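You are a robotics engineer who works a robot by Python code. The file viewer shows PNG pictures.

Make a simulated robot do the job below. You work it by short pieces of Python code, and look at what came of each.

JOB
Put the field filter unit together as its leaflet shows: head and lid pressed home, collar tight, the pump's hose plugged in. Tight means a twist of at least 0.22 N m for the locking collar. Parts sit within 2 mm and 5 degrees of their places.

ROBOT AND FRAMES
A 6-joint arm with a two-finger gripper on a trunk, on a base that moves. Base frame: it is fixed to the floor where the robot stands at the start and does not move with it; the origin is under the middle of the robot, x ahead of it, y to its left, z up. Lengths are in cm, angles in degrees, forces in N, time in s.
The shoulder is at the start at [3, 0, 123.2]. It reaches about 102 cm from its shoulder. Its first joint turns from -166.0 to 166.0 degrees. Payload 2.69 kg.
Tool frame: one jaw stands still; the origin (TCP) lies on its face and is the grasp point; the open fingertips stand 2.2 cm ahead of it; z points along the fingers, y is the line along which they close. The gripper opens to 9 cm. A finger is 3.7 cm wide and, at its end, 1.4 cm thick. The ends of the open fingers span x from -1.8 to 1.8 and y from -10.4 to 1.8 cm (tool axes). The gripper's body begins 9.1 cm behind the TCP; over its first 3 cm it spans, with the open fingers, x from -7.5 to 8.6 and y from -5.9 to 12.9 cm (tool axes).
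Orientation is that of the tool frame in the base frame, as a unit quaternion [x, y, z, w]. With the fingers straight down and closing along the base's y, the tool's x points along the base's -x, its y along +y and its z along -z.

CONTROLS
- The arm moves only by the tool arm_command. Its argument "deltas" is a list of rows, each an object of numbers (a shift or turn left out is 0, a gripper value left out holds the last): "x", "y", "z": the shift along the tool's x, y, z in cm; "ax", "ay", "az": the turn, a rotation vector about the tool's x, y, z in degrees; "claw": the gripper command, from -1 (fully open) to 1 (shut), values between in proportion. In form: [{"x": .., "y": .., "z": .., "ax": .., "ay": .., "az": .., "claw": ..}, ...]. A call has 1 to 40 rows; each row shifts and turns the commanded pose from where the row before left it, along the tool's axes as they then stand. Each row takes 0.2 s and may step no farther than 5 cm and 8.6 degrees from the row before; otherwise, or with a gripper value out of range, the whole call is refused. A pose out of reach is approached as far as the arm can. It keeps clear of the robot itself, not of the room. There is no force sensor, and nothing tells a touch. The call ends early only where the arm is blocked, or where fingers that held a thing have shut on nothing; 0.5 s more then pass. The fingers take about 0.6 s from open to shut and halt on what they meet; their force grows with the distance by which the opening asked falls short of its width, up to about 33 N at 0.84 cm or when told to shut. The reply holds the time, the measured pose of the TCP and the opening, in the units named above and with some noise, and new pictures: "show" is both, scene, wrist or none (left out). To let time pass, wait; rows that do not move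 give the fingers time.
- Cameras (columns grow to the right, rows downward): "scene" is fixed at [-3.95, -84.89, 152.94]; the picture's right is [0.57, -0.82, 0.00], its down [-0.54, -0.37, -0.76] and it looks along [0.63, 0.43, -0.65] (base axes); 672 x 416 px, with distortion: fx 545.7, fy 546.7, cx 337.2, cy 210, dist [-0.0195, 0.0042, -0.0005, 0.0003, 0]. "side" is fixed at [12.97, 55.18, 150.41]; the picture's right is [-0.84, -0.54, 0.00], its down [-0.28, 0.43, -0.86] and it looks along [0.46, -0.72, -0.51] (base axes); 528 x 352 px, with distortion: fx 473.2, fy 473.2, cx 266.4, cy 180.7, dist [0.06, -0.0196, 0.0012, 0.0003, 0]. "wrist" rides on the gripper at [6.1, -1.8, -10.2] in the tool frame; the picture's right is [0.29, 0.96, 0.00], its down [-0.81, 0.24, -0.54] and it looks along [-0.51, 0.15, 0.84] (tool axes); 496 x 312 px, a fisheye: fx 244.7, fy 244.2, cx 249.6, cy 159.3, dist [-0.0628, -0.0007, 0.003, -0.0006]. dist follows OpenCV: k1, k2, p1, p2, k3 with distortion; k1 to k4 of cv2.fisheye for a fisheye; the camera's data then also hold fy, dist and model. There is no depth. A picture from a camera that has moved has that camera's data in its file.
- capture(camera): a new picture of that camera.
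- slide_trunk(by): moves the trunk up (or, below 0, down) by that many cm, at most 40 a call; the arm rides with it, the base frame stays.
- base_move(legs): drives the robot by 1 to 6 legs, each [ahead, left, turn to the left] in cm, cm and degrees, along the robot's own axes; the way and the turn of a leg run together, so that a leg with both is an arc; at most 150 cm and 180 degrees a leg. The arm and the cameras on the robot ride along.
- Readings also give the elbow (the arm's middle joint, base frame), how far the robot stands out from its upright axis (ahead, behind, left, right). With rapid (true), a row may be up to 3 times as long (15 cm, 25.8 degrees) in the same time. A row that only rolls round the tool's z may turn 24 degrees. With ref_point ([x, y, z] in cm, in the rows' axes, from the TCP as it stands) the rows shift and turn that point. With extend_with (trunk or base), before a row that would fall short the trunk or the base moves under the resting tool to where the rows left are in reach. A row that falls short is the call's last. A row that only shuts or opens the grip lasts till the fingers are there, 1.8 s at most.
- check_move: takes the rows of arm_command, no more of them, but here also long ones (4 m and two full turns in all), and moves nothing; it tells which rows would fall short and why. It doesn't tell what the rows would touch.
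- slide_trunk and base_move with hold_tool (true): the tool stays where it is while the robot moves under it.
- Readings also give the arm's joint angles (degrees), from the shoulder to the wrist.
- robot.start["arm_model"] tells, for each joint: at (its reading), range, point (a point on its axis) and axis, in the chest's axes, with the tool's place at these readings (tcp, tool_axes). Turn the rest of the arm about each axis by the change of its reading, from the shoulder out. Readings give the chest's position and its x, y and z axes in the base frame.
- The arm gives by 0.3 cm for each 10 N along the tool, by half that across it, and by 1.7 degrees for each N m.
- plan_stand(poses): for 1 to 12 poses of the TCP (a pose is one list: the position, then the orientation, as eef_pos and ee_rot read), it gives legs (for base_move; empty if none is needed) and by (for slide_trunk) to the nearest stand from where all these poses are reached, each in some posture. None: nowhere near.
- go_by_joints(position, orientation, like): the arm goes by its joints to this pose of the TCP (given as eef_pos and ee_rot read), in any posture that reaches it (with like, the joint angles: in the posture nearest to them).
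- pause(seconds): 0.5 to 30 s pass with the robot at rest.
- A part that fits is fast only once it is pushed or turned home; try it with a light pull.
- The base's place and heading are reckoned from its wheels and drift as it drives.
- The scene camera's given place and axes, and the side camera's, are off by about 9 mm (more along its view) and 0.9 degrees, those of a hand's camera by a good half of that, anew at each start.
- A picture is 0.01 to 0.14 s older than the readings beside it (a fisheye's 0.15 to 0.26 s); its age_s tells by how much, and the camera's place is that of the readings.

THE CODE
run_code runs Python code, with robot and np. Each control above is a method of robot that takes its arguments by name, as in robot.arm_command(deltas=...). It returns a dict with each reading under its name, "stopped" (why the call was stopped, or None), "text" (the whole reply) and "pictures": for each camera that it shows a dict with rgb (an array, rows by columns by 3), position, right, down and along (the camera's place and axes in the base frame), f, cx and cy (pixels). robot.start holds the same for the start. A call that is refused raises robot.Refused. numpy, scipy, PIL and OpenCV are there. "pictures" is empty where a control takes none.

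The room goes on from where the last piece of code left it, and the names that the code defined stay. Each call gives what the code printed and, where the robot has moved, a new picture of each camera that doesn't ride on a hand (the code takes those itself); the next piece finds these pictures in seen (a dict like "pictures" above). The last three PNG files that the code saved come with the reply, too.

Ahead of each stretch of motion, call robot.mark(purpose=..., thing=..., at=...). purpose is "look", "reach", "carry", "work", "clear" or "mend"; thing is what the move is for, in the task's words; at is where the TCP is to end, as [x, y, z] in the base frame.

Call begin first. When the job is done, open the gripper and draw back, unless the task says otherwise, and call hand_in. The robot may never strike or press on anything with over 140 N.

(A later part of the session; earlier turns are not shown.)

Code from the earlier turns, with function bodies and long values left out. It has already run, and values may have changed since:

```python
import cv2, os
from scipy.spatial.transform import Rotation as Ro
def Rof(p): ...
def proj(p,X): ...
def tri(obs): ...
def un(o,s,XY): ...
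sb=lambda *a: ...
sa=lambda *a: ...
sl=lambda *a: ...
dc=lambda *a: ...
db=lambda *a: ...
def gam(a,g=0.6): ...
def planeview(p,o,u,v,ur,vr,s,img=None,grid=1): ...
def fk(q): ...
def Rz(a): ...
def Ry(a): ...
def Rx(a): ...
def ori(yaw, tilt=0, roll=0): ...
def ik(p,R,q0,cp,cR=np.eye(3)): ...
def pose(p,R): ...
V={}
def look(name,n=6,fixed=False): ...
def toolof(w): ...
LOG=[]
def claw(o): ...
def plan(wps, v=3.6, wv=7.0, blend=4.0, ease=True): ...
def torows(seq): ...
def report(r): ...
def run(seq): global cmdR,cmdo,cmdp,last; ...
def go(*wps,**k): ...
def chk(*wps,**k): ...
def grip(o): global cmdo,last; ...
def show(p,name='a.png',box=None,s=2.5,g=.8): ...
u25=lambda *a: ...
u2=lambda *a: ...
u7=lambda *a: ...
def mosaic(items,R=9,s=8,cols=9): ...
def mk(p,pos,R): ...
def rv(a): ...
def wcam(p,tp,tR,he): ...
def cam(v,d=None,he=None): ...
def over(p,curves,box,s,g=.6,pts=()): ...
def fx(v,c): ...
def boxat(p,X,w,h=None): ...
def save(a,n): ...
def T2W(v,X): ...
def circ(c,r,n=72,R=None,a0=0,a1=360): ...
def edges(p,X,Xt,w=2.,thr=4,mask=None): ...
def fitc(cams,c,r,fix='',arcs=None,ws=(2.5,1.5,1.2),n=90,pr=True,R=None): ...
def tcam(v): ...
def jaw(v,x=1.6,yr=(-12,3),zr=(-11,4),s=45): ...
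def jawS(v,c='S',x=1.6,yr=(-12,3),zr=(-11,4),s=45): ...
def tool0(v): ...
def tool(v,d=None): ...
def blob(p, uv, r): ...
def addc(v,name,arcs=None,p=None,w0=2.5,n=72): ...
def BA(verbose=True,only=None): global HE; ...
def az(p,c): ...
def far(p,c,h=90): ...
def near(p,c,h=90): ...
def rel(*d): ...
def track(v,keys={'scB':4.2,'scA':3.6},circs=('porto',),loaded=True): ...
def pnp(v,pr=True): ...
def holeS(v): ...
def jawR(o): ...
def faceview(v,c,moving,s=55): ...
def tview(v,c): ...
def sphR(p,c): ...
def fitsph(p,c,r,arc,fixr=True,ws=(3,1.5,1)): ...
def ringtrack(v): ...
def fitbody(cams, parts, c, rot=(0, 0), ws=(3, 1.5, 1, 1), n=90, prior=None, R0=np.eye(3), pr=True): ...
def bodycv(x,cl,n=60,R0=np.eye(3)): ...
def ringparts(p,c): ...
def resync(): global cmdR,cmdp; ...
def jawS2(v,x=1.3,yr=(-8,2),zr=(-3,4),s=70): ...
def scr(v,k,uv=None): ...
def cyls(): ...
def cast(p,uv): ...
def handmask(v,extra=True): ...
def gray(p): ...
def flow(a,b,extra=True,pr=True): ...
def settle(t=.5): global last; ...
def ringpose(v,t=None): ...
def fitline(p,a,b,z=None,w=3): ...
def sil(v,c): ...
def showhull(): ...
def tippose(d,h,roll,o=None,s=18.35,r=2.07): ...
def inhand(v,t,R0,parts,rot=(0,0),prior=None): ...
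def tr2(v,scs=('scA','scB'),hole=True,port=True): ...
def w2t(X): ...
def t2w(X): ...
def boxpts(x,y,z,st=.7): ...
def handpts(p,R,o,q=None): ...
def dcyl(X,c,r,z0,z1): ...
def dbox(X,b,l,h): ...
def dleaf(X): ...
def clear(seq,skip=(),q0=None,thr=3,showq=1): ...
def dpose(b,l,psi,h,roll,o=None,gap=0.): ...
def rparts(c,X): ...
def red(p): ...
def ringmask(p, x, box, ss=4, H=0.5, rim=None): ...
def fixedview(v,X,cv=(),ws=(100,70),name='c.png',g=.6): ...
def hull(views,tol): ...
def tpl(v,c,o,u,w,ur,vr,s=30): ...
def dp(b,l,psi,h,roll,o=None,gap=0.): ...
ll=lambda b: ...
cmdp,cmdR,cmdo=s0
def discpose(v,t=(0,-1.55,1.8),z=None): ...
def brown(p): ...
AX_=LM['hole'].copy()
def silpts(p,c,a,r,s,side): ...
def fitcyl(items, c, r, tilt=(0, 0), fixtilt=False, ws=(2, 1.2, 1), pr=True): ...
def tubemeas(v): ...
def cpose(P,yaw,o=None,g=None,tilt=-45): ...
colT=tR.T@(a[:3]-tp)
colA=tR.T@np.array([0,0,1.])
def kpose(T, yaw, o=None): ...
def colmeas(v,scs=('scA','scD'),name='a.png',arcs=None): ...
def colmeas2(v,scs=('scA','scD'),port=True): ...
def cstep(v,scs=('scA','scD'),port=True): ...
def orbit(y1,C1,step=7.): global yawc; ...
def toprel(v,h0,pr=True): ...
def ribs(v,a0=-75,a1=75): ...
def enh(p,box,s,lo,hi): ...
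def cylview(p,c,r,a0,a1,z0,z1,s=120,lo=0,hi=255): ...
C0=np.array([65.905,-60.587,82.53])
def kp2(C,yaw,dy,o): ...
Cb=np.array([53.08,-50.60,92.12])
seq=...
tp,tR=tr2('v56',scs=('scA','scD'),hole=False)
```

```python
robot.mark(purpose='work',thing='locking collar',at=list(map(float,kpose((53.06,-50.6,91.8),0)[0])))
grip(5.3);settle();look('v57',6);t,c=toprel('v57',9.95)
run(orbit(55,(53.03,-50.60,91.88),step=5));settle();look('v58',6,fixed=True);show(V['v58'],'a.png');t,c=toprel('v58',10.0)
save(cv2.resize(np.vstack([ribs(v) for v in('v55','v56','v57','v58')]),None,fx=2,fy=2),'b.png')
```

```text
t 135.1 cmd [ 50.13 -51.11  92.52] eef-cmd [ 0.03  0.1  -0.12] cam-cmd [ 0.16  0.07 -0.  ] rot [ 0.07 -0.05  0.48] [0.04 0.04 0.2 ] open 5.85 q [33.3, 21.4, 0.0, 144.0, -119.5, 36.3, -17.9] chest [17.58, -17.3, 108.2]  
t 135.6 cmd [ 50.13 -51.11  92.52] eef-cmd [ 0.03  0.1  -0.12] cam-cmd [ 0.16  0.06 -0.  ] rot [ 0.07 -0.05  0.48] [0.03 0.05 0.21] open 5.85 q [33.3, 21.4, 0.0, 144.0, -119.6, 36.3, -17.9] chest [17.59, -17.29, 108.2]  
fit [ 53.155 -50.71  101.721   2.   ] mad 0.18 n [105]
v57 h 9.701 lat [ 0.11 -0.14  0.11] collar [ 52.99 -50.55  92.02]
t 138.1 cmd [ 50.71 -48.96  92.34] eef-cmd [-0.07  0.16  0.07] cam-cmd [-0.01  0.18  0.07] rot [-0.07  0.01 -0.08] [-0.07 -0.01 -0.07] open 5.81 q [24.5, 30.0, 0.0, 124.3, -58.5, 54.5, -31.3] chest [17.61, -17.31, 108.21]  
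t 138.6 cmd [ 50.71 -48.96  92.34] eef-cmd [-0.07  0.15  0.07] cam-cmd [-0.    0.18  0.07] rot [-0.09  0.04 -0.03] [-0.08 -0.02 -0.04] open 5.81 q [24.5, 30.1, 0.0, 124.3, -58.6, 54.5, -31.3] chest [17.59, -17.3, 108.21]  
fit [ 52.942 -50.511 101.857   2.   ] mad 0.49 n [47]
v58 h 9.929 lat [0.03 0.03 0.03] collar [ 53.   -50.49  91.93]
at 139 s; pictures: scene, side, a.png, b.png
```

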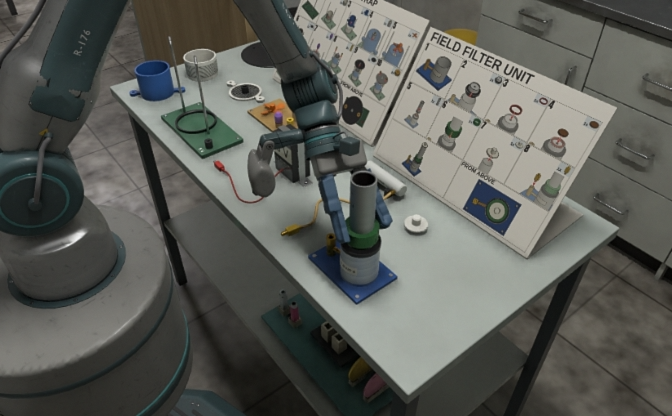

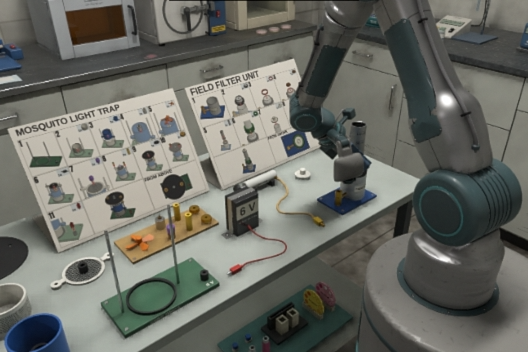

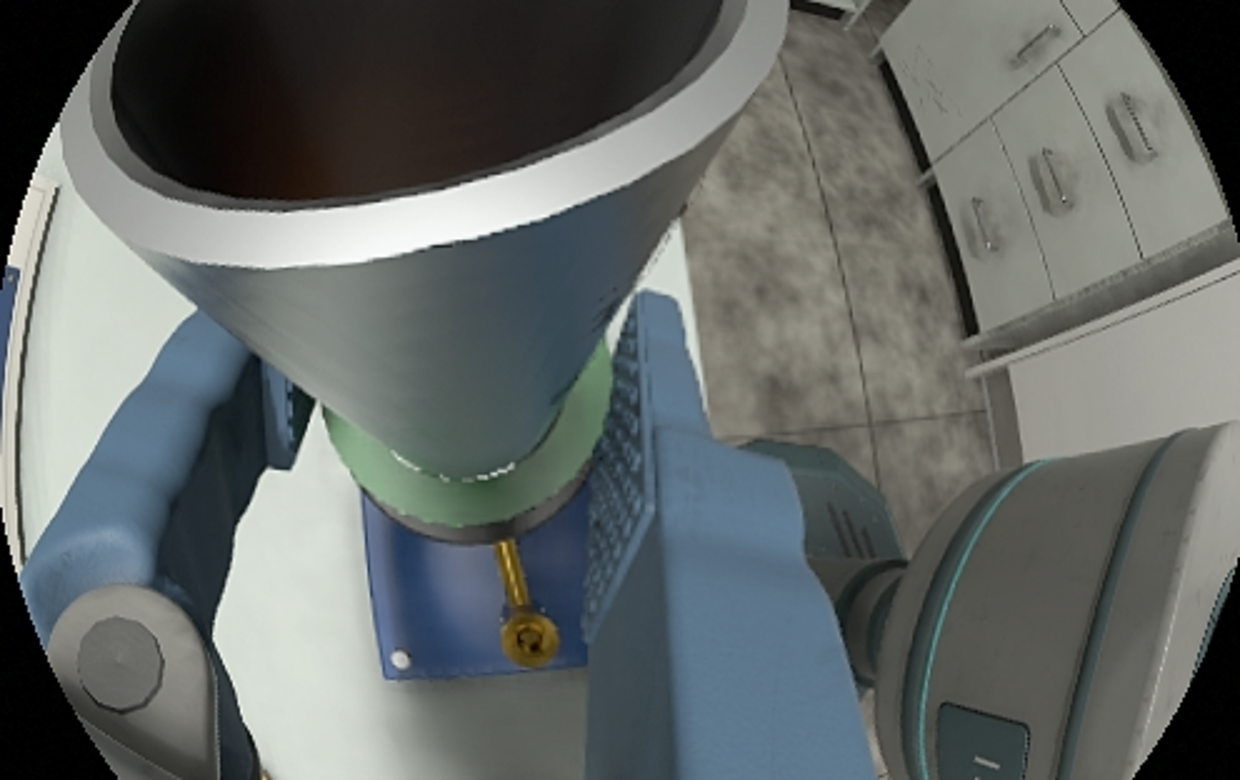

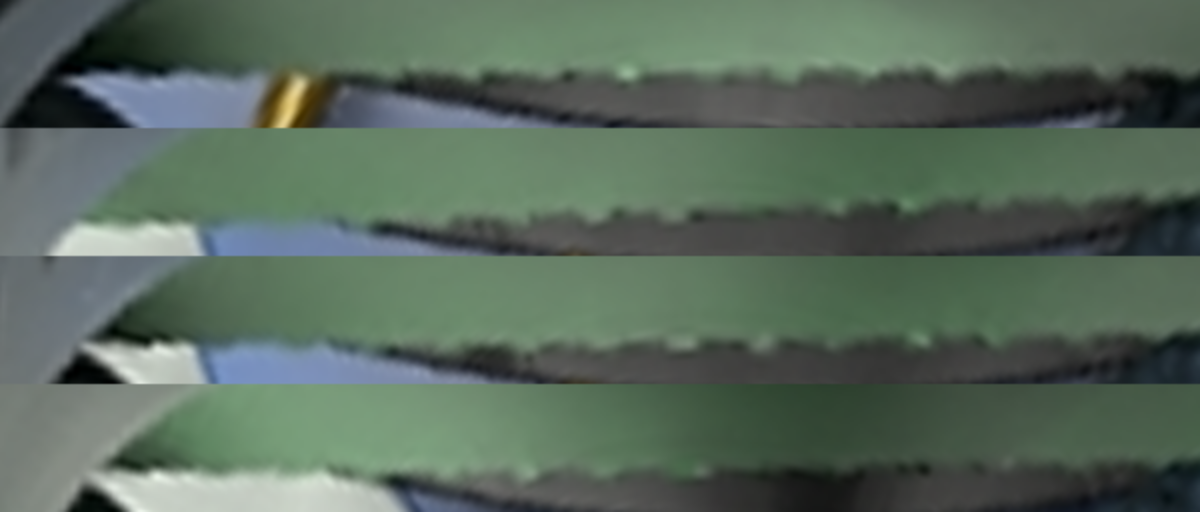

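```python
from scipy.optimize import minimize
def toprel(v,h0=None):
    c=tcam(v);g=cv2.GaussianBlur(V[v]['f32'].astype(np.float32).mean(2),(0,0),.8)
    e1=np.cross([0,1,0],colA);e2=np.cross(colA,e1);Rk=np.c_[e1,e2,colA]
    A=np.radians(np.arange(-75,75,2));U=np.c_[np.cos(A),np.sin(A),0*A]@Rk.T
    def sc(x):
        C=colT+Rk@x;val=[]
        for r in (1.985,2.015,1.83,1.80):
            m=proj(c,C+r*U).astype(np.float32);val.append(cv2.remap(g,m[None,:,0],m[None,:,1],cv2.INTER_LINEAR)[0])
        return -np.sqrt(np.abs(val[0]-val[1])+1).sum()-np.sqrt(np.clip(val[2]-val[3],0,None)+1).sum()
    G=[np.array([a,b,h]) for a in np.arange(-.3,.31,.03) for b in np.arange(-.24,.25,.04) for h in np.arange(9.4,10.5,.04)]
    x=min(G,key=sc)
    t=fitc([c],colT+Rk@x,2.0,fix='r',ws=(3,2,1.2),pr=False,n=240,R=Rk);x2=Rk.T@(t[:3]-colT);print(v,'top',x.round(2),x2.round(3));return x2
for v in('v52','v53','v54','v55','v56','v57','v58'): toprel(v)
run(orbit(-20,(53.04,-50.60,91.80),step=6));settle();look('v59',6,fixed=True);show(V['v59'],'a.png');toprel('v59')
save(cv2.resize(np.vstack([ribs(v) for v in('v57','v58','v59')]),None,fx=2,fy=2),'b.png')
```

```text
v52 top [0.03 0.   9.48] [0.057 0.022 9.507]
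v53 top [0.06 0.   9.56] [0.081 0.01  9.56 ]
v54 top [0.06 0.04 9.64] [0.084 0.068 9.681]
v55 top [-0.    0.04  9.84] [-0.01   0.024  9.77 ]
v56 top [ 0.09 -0.04  9.96] [ 0.112 -0.04   9.964]
v57 top [0.12 0.   9.88] [0.141 0.016 9.902]
v58 top [0.15 0.   9.96] [ 0.162 -0.009  9.93 ]
t 141.7 cmd [ 54.02 -47.94  92.26] eef-cmd [-0.02  0.24  0.  ] cam-cmd [-0.06  0.27  0.17] rot [0.06 0.26 0.17] [-0.03  0.26  0.09] open 5.81 q [36.6, 46.5, 0.0, 89.1, -11.6, 88.3, -11.3] chest [17.6, -17.34, 108.21]  
t 142.2 cmd [ 54.02 -47.94  92.26] eef-cmd [-0.02  0.24  0.  ] cam-cmd [-0.06  0.27  0.16] rot [0.06 0.26 0.17] [-0.04  0.26  0.11] open 5.81 q [36.6, 46.5, 0.0, 89.1, -11.6, 88.3, -11.3] chest [17.61, -17.33, 108.21]  
v59 top [ 0.15  0.   10.  ] [0.162 0.004 9.979]
at 142 s; pictures: scene, side, a.png, b.png
```

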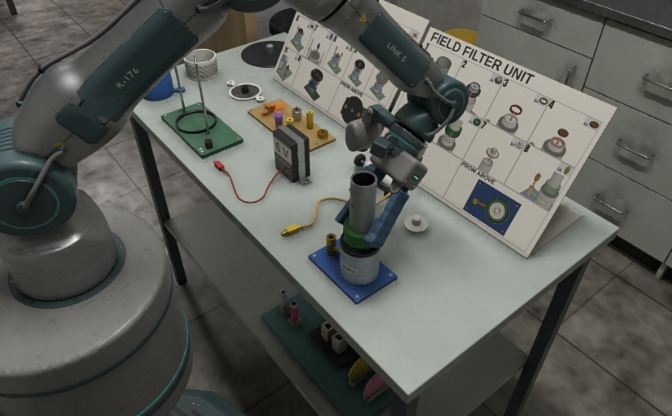

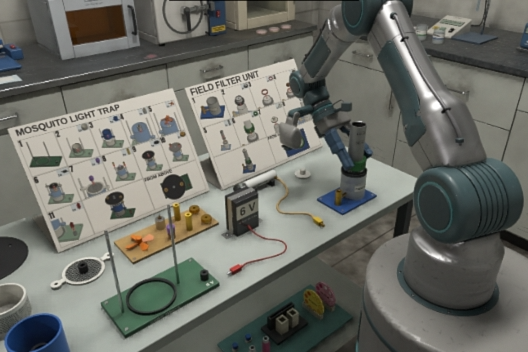

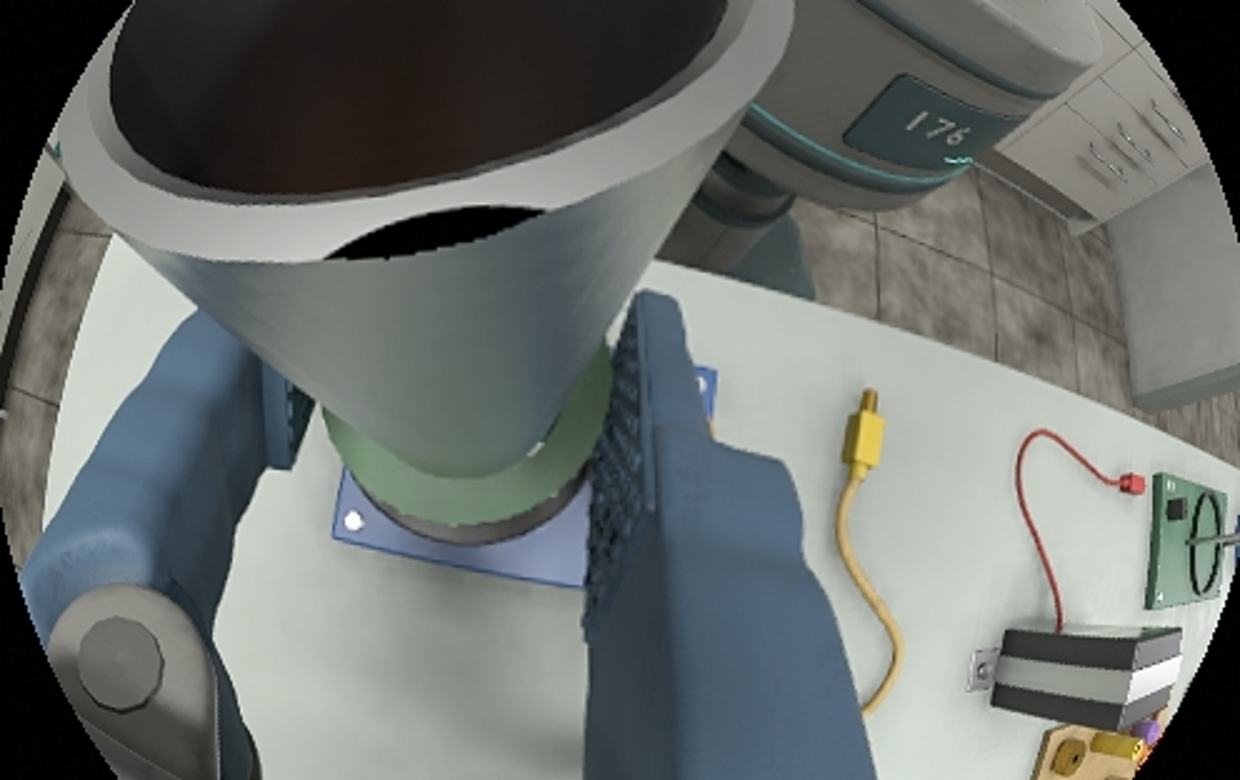

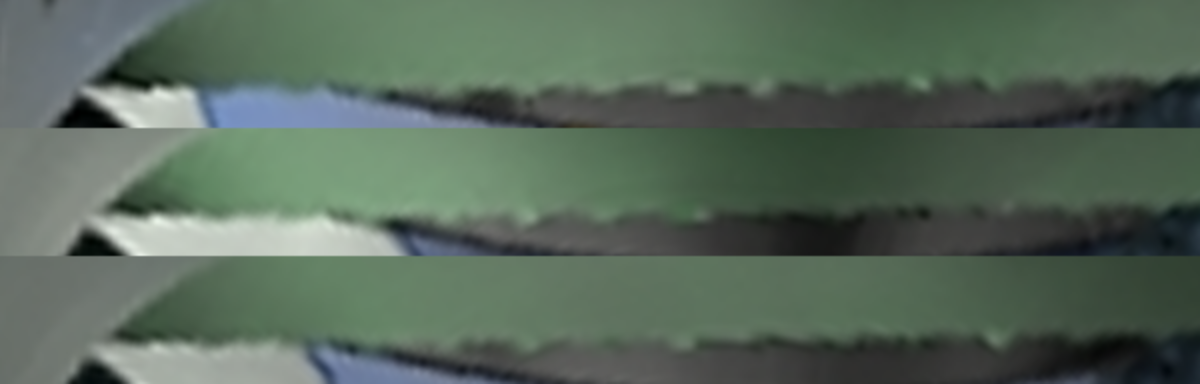

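```python
run(orbit(-95,(53.06,-50.60,91.76),step=6));settle();look('v60',6,fixed=True);show(V['v60'],'a.png');toprel('v60')
save(cv2.resize(np.vstack([ribs(v) for v in('v57','v58','v59','v60')]),None,fx=2,fy=2),'b.png');fixedview('v60',AX_+(0,0,8),ws=(150,100))
```

```text
t 145.3 cmd [ 55.89 -50.86  92.22] eef-cmd [0.07 0.15 0.05] cam-cmd [0.1  0.09 0.19] rot [0.29 0.01 0.27] [ 0.24 -0.02  0.36] open 5.85 q [56.2, 45.9, 0.0, 90.5, 26.8, 82.5, 25.8] chest [17.47, -17.37, 108.24]  
t 145.8 cmd [ 55.89 -50.86  92.22] eef-cmd [0.07 0.15 0.05] cam-cmd [0.09 0.09 0.19] rot [ 0.11 -0.01  0.35] [0.23 0.05 0.35] open 5.85 q [56.2, 45.9, 0.0, 90.5, 26.7, 82.5, 25.8] chest [17.5, -17.37, 108.24]  
v60 top [ 0.15  0.08 10.04] [ 0.165  0.065 10.014]
at 146 s; pictures: scene, side, a.png, b.png, c.png
```

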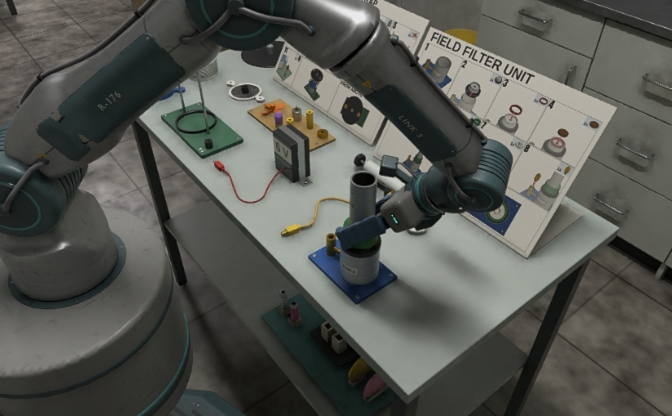

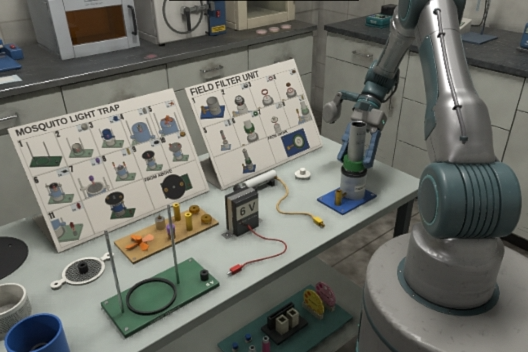

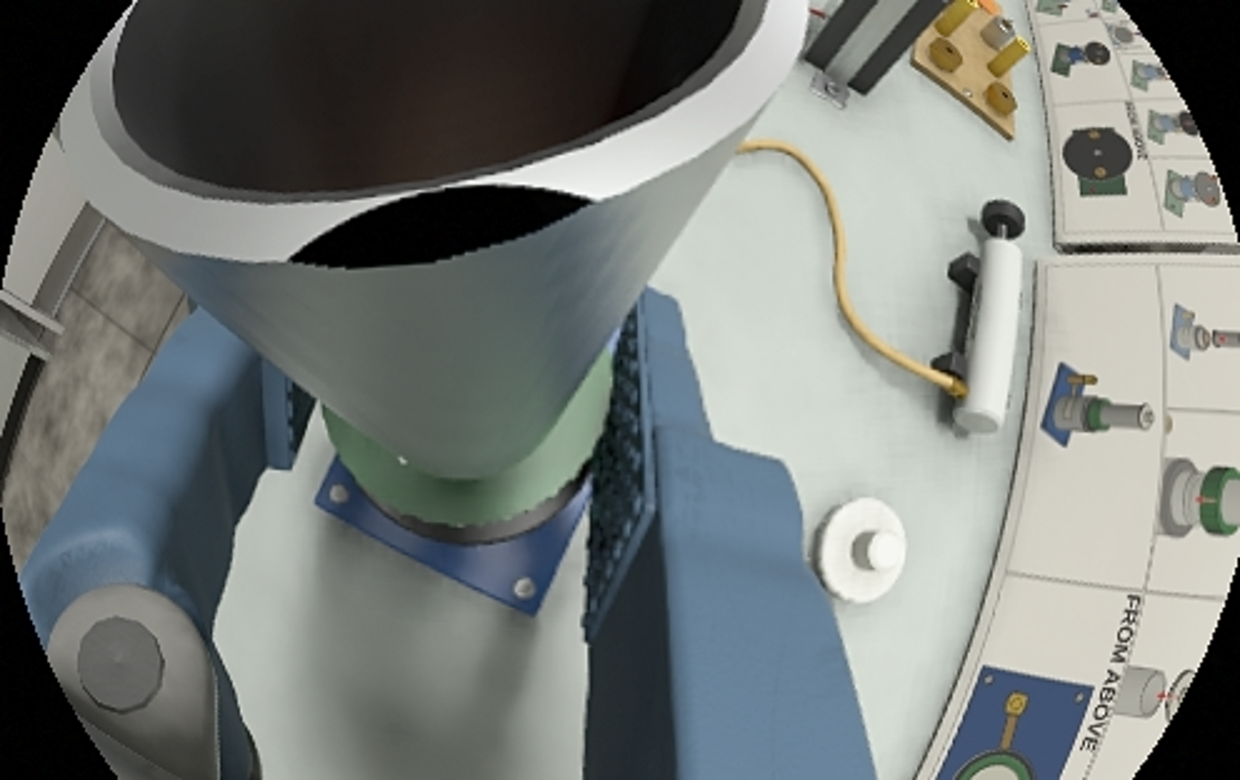

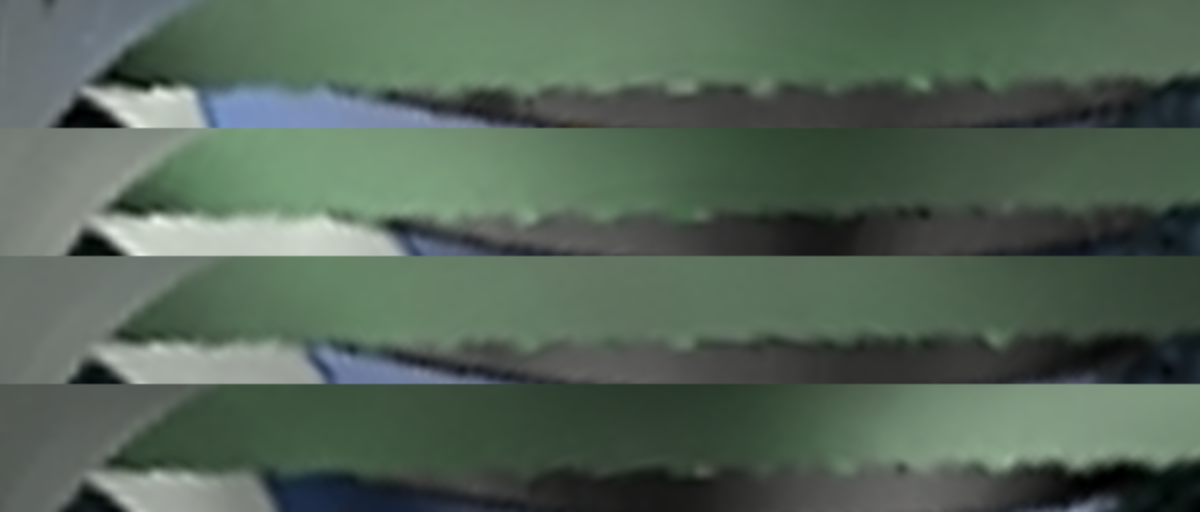

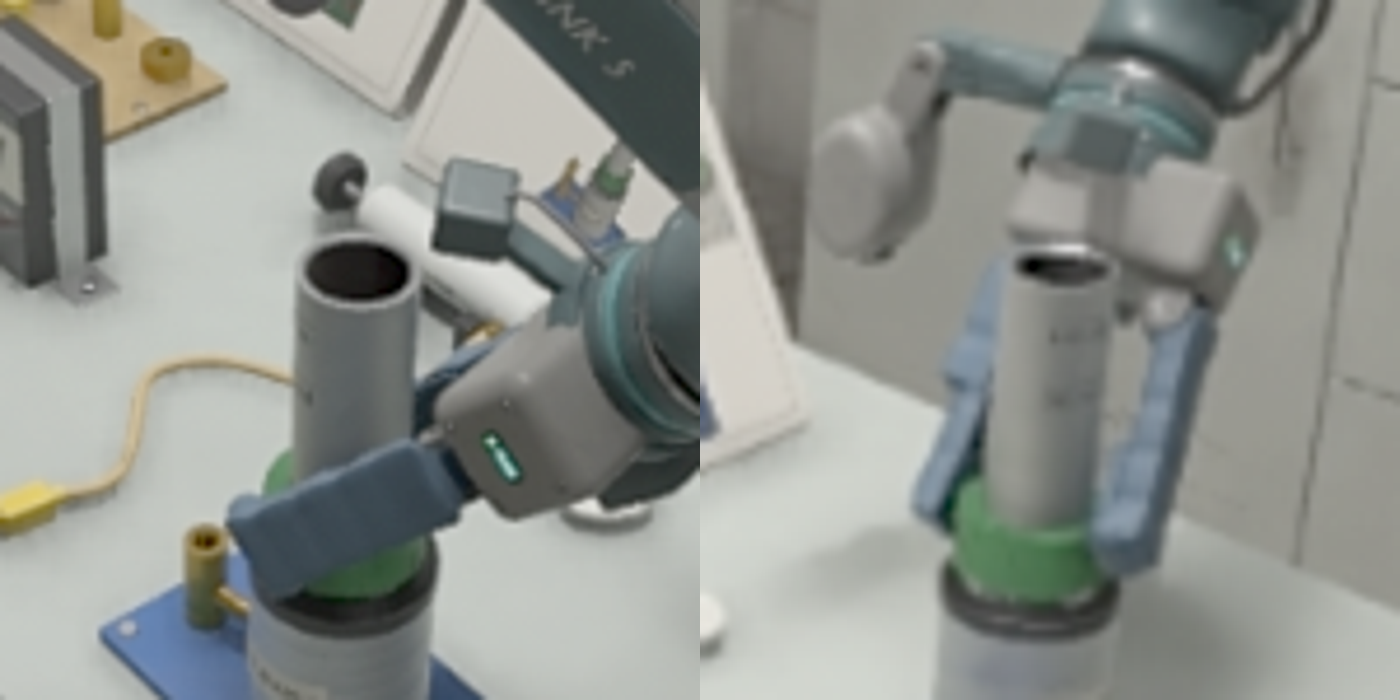

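```python
run(orbit(-139,(53.06,-50.60,91.74),step=5));settle();look('v61',6,fixed=True);show(V['v61'],'a.png');toprel('v61')
save(cv2.resize(np.vstack([ribs(v) for v in('v57','v58','v59','v60','v61')]),None,fx=2,fy=2),'b.png');fixedview('v61',AX_+(0,0,4),ws=(90,60))
```

```text
t 148.0 cmd [ 54.91 -52.75  92.2 ] eef-cmd [0.07 0.27 0.  ] cam-cmd [0.05 0.06 0.13] rot [ 0.2  -0.05  0.51] [0.14 0.03 0.42] open 5.85 q [65.0, 36.8, 0.0, 109.9, 51.0, 61.2, 36.9] chest [17.4, -17.33, 108.23]  
t 148.5 cmd [ 54.91 -52.75  92.2 ] eef-cmd [0.07 0.27 0.  ] cam-cmd [0.05 0.06 0.13] rot [ 0.2  -0.05  0.51] [0.15 0.04 0.42] open 5.85 q [65.1, 36.8, 0.0, 109.9, 51.0, 61.2, 36.9] chest [17.42, -17.32, 108.23]  
v61 top [ 0.15  0.08 10.08] [ 0.142  0.074 10.036]
at 148 s; pictures: scene, side, a.png, b.png, c.png
```

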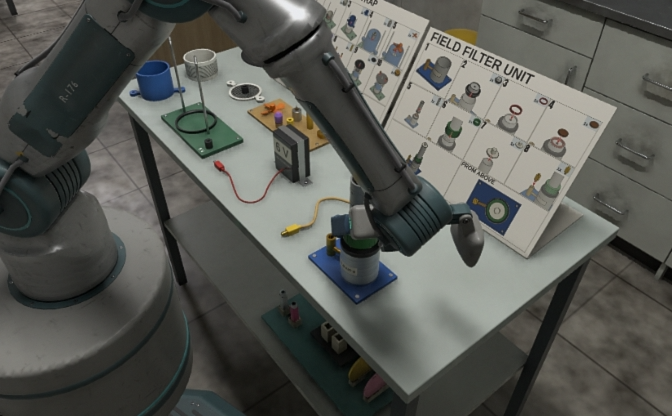

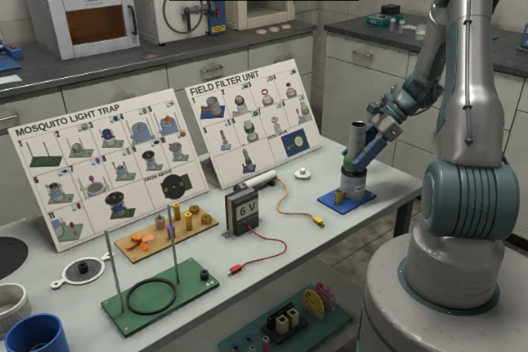

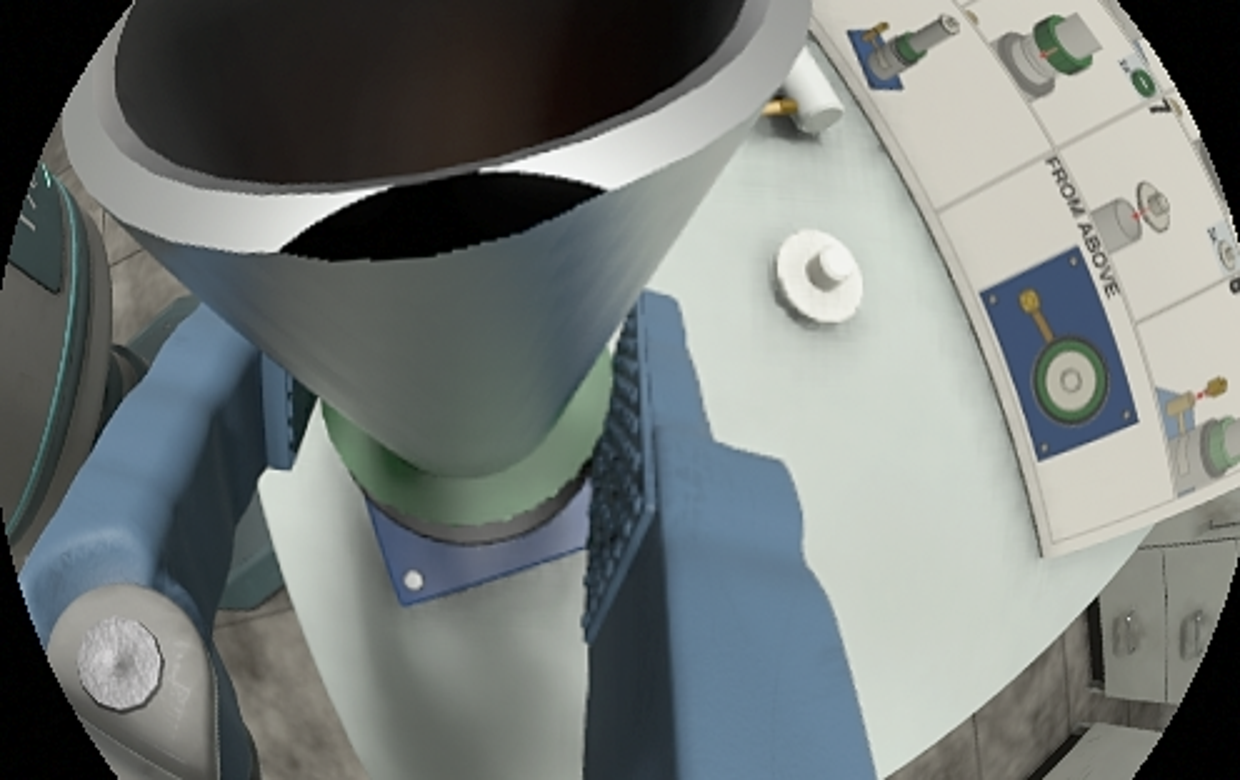

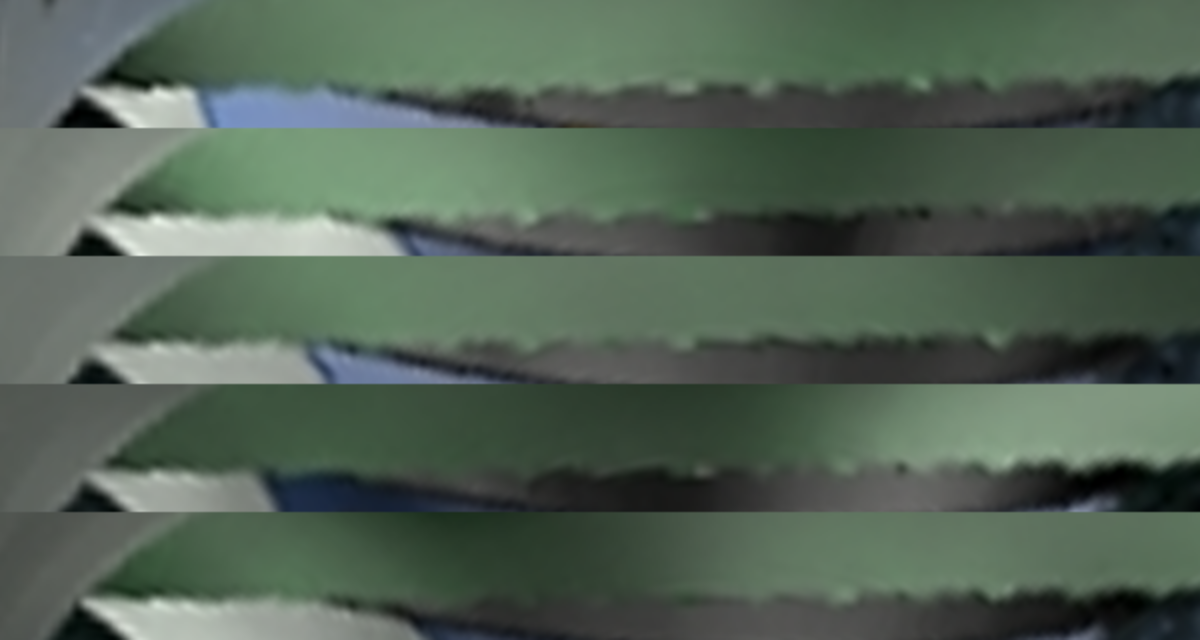

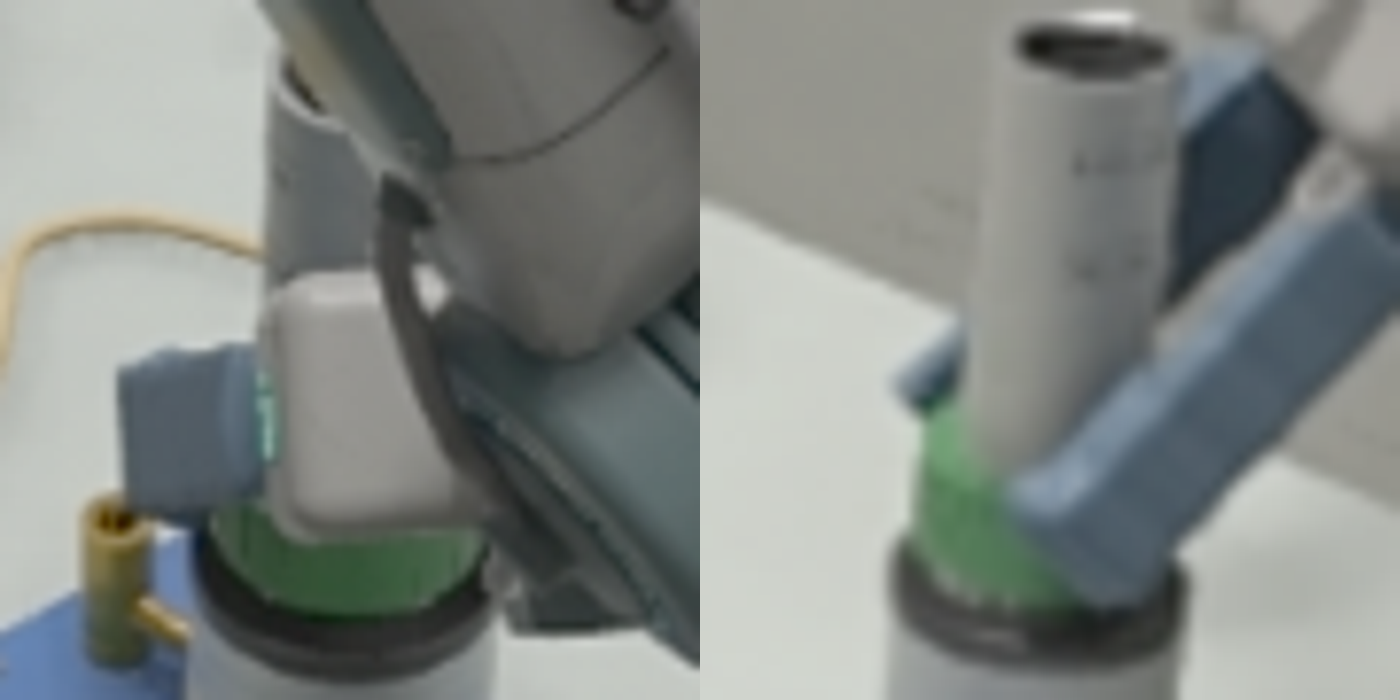

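```python
run(orbit(-164,(53.06,-50.60,91.74),step=4));settle();look('v62',6,fixed=True);toprel('v62')
save(cv2.resize(np.vstack([ribs(v) for v in('v59','v60','v61','v62')]),None,fx=2,fy=2),'b.png');fixedview('v62',AX_+(0,0,4),ws=(90,60))
```

```text
t 150.3 cmd [ 53.83 -53.33  92.2 ] eef-cmd [0.09 0.21 0.07] cam-cmd [0.18 0.14 0.07] rot [ 0.29 -0.26  0.54] [ 0.17 -0.19  0.46] open 5.81 q [67.3, 30.9, 0.0, 123.1, 71.6, 48.1, 35.9] chest [17.38, -17.29, 108.23]  
t 150.8 cmd [ 53.83 -53.33  92.2 ] eef-cmd [0.09 0.21 0.07] cam-cmd [0.18 0.14 0.06] rot [ 0.29 -0.26  0.54] [ 0.16 -0.18  0.44] open 5.81 q [67.3, 30.9, 0.0, 123.1, 71.6, 48.1, 35.9] chest [17.39, -17.28, 108.24]  
v62 top [ 0.09  0.08 10.08] [ 0.106  0.064 10.059]
at 151 s; pictures: scene, side, b.png, c.png
```

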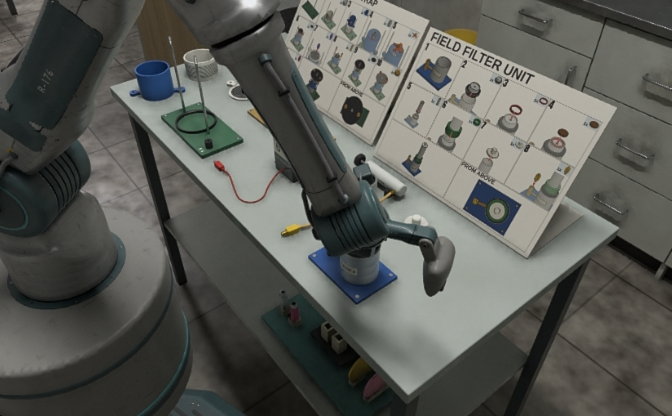

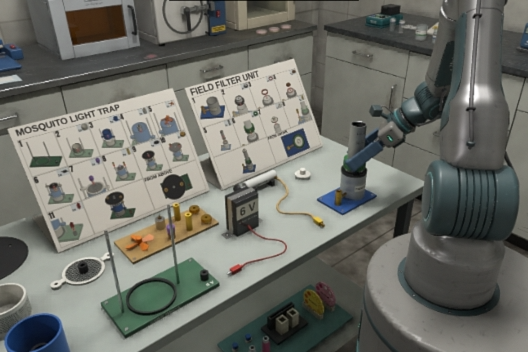

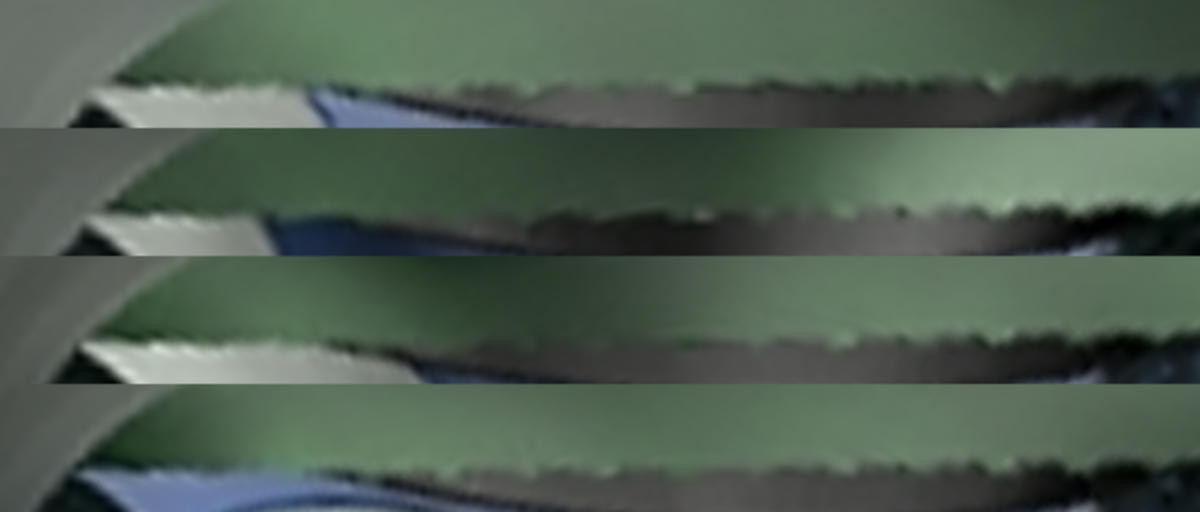

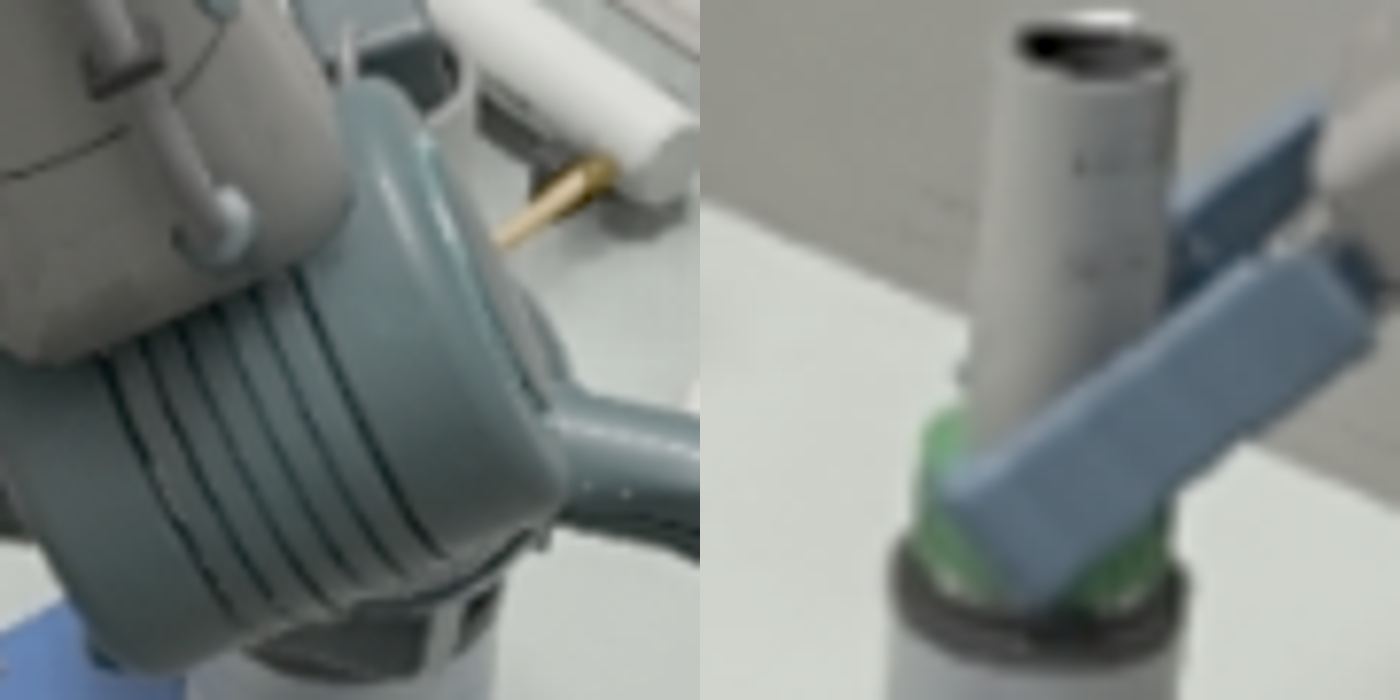

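```python
run(orbit(-189,(53.04,-50.60,91.74),step=4));settle();look('v63',6,fixed=True);toprel('v63')
g=Ro.from_matrix(LOG[-1]['tR']@cmdR.T).as_rotvec(degrees=True)[2]
if g<.75:
    run(orbit(-215,(53.05,-50.60,91.74),step=4));settle();look('v64',6,fixed=True);toprel('v64')
vs=[v for v in('v61','v62','v63','v64') if v in V]
save(cv2.resize(np.vstack([ribs(v) for v in vs]),None,fx=2,fy=2),'b.png');fixedview(vs[-1],AX_+(0,0,4),ws=(90,60));show(V[vs[-1]],'a.png')
```

```text
t 152.7 cmd [ 52.59 -53.4   92.2 ] eef-cmd [0.16 0.05 0.01] cam-cmd [ 0.1  -0.01  0.11] rot [-0.03 -0.41  0.31] [ 0.09 -0.2   0.33] open 5.81 q [65.5, 25.4, 0.0, 135.6, 103.5, 37.6, 26.4] chest [17.44, -17.37, 108.19]  
t 153.2 cmd [ 52.59 -53.4   92.2 ] eef-cmd [0.16 0.05 0.01] cam-cmd [ 0.1  -0.    0.11] rot [-0.03 -0.41  0.31] [ 0.1  -0.21  0.34] open 5.81 q [65.6, 25.4, 0.0, 135.7, 103.5, 37.6, 26.4] chest [17.45, -17.38, 108.19]  
v63 top [ 0.06  0.04 10.04] [ 0.083  0.06  10.071]
t 155.3 cmd [ 51.41 -52.92  92.2 ] eef-cmd [0.27 0.1  0.05] cam-cmd [0.05 0.08 0.16] rot [-0.18 -0.33  0.19] [-0.12 -0.32  0.16] open 5.81 q [56.8, 21.5, 0.0, 145.1, 151.4, 33.2, 9.0] chest [17.3, -17.41, 108.16]  
t 155.8 cmd [ 51.41 -52.92  92.2 ] eef-cmd [0.27 0.1  0.05] cam-cmd [0.05 0.08 0.16] rot [-0.18 -0.33  0.19] [-0.11 -0.32  0.16] open 5.81 q [56.8, 21.5, 0.0, 145.2, 151.4, 33.2, 8.9] chest [17.3, -17.42, 108.16]  
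v64 top [ 0.06  0.04 10.12] [ 0.068  0.052 10.086]
at 156 s; pictures: scene, side, b.png, c.png, a.png
```

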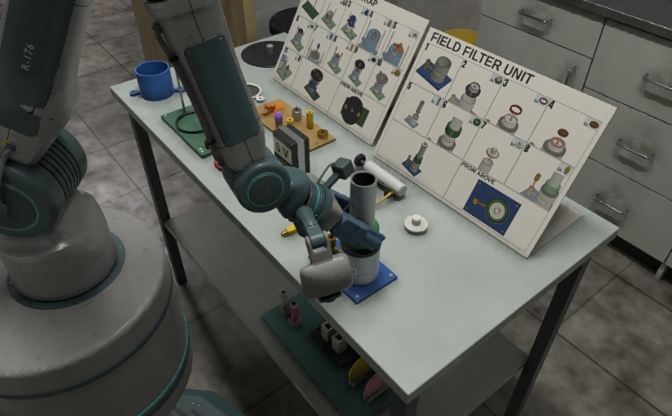

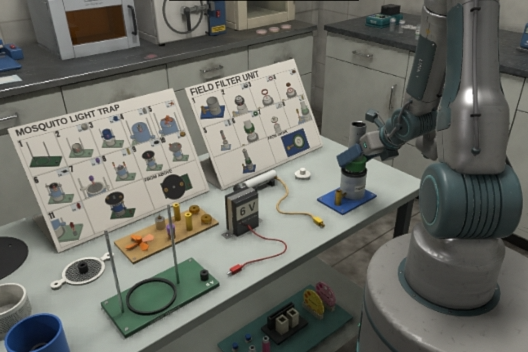

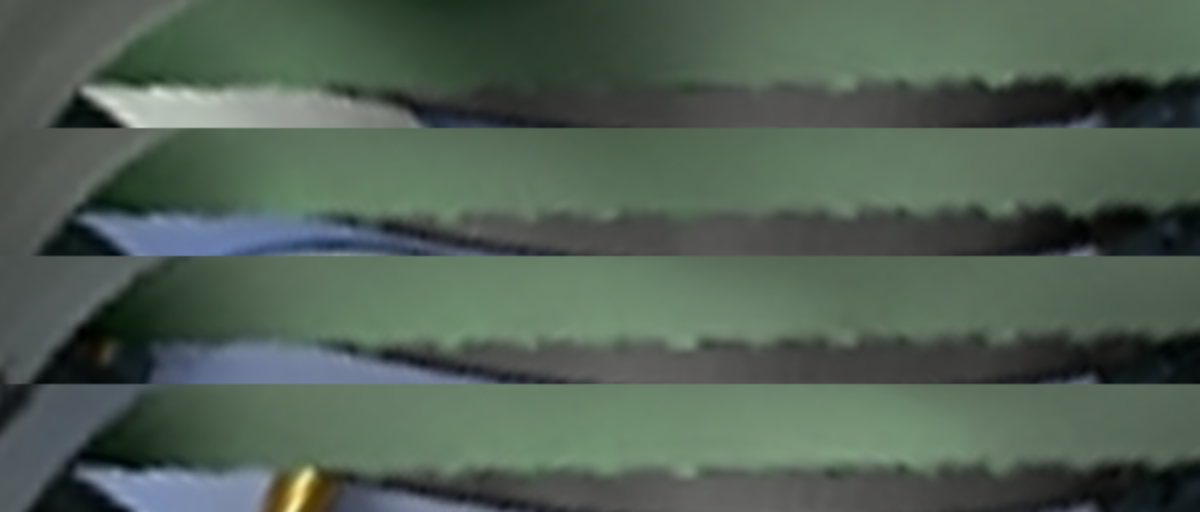

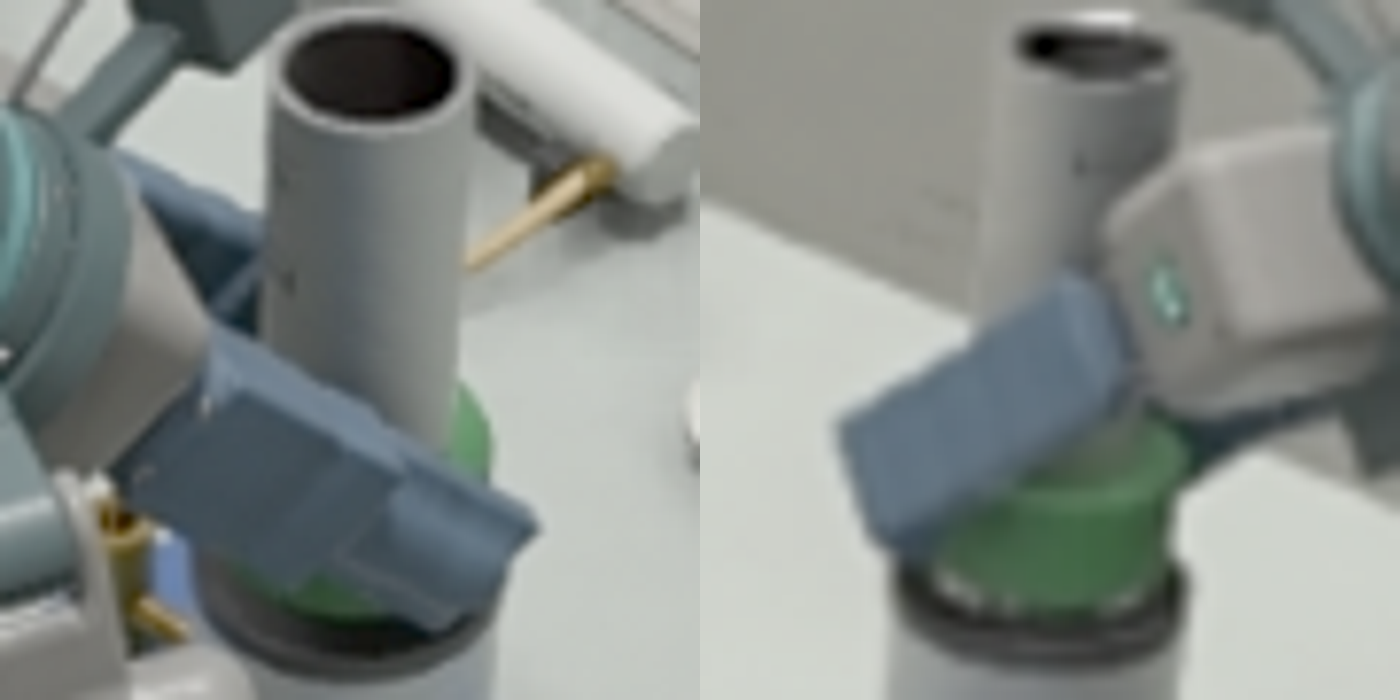

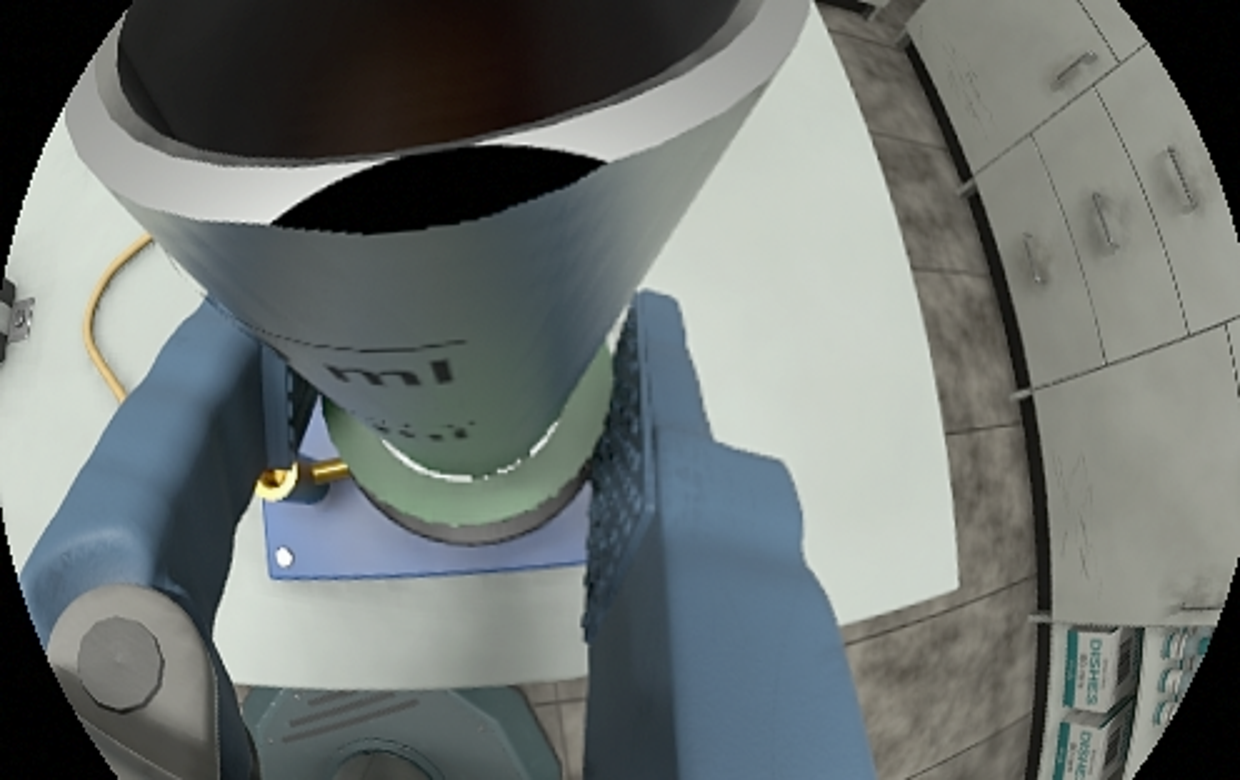

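```python
Cb=np.array([53.06,-50.58,92.12])
st=np.r_[1,4.5,7.5,[8.45]*34,7,3,0];ys=-215+np.cumsum(st);print(len(ys),ys[-1])
seq=[kp2(Cb,y,-.7,7.4) for y in ys]
seq[0]=kp2(Cb-(0,0,.1),ys[0],-.55,7.3);seq[-2]=kp2(Cb,ys[-2],-.45,7.0);seq[-1]=kp2(Cb,ys[-1],-.13,6.6)
robot.mark(purpose='reach',thing='locking collar',at=list(map(float,seq[-1][0])))
grip(7.0);run(seq);yawc=ys[-1]
settle();look('v65',6,fixed=True);tp,tR=tr2('v65',scs=('scA','scD'),hole=False);print(tp+tR@colT);toprel('v65');show(V['v65'],'a.png');fixedview('v65',AX_+(0,0,2),ws=(70,50))
```

```text
40 95.29999999999978
t 156.3 cmd [ 51.41 -52.92  92.2 ] eef-cmd [-0.01 -0.   -0.1 ] cam-cmd [ 0.05 -0.    0.07] rot [-0.24 -0.31  0.05] [-0.21 -0.31 -0.06] open 7.01 q [56.7, 21.5, 0.0, 145.2, 152.0, 33.4, 8.6] chest [17.32, -17.45, 108.15]  
t 164.7 cmd [ 50.1  -50.84  92.58] eef-cmd [-0.01  0.07 -0.2 ] cam-cmd [ 0.12  0.04 -0.1 ] rot [0.15 0.03 0.48] [0.18 0.04 0.44] open 6.61 q [31.3, 21.8, 0.0, 142.6, -111.1, 37.3, -20.6] chest [17.4, -17.23, 108.27]  
t 165.2 cmd [ 50.1  -50.84  92.58] eef-cmd [-0.    0.07 -0.2 ] cam-cmd [ 0.12  0.03 -0.1 ] rot [ 0.12 -0.    0.41] [0.17 0.05 0.43] open 6.61 q [31.3, 21.9, 0.0, 142.6, -111.0, 37.3, -20.7] chest [17.4, -17.24, 108.27]  
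v65 tool [ 50.25 -50.67  92.4 ] -cmd [ 0.15  0.17 -0.18] [0.18 0.02 0.41] d [ 0.09  0.12 -0.03  0.04 -0.01 -0.  ] maxres 0.9
[ 53.079 -50.4    91.942]
v65 top [0.09 0.   9.88] [0.092 0.008 9.859]
at 165 s; pictures: scene, side, a.png, c.png
```

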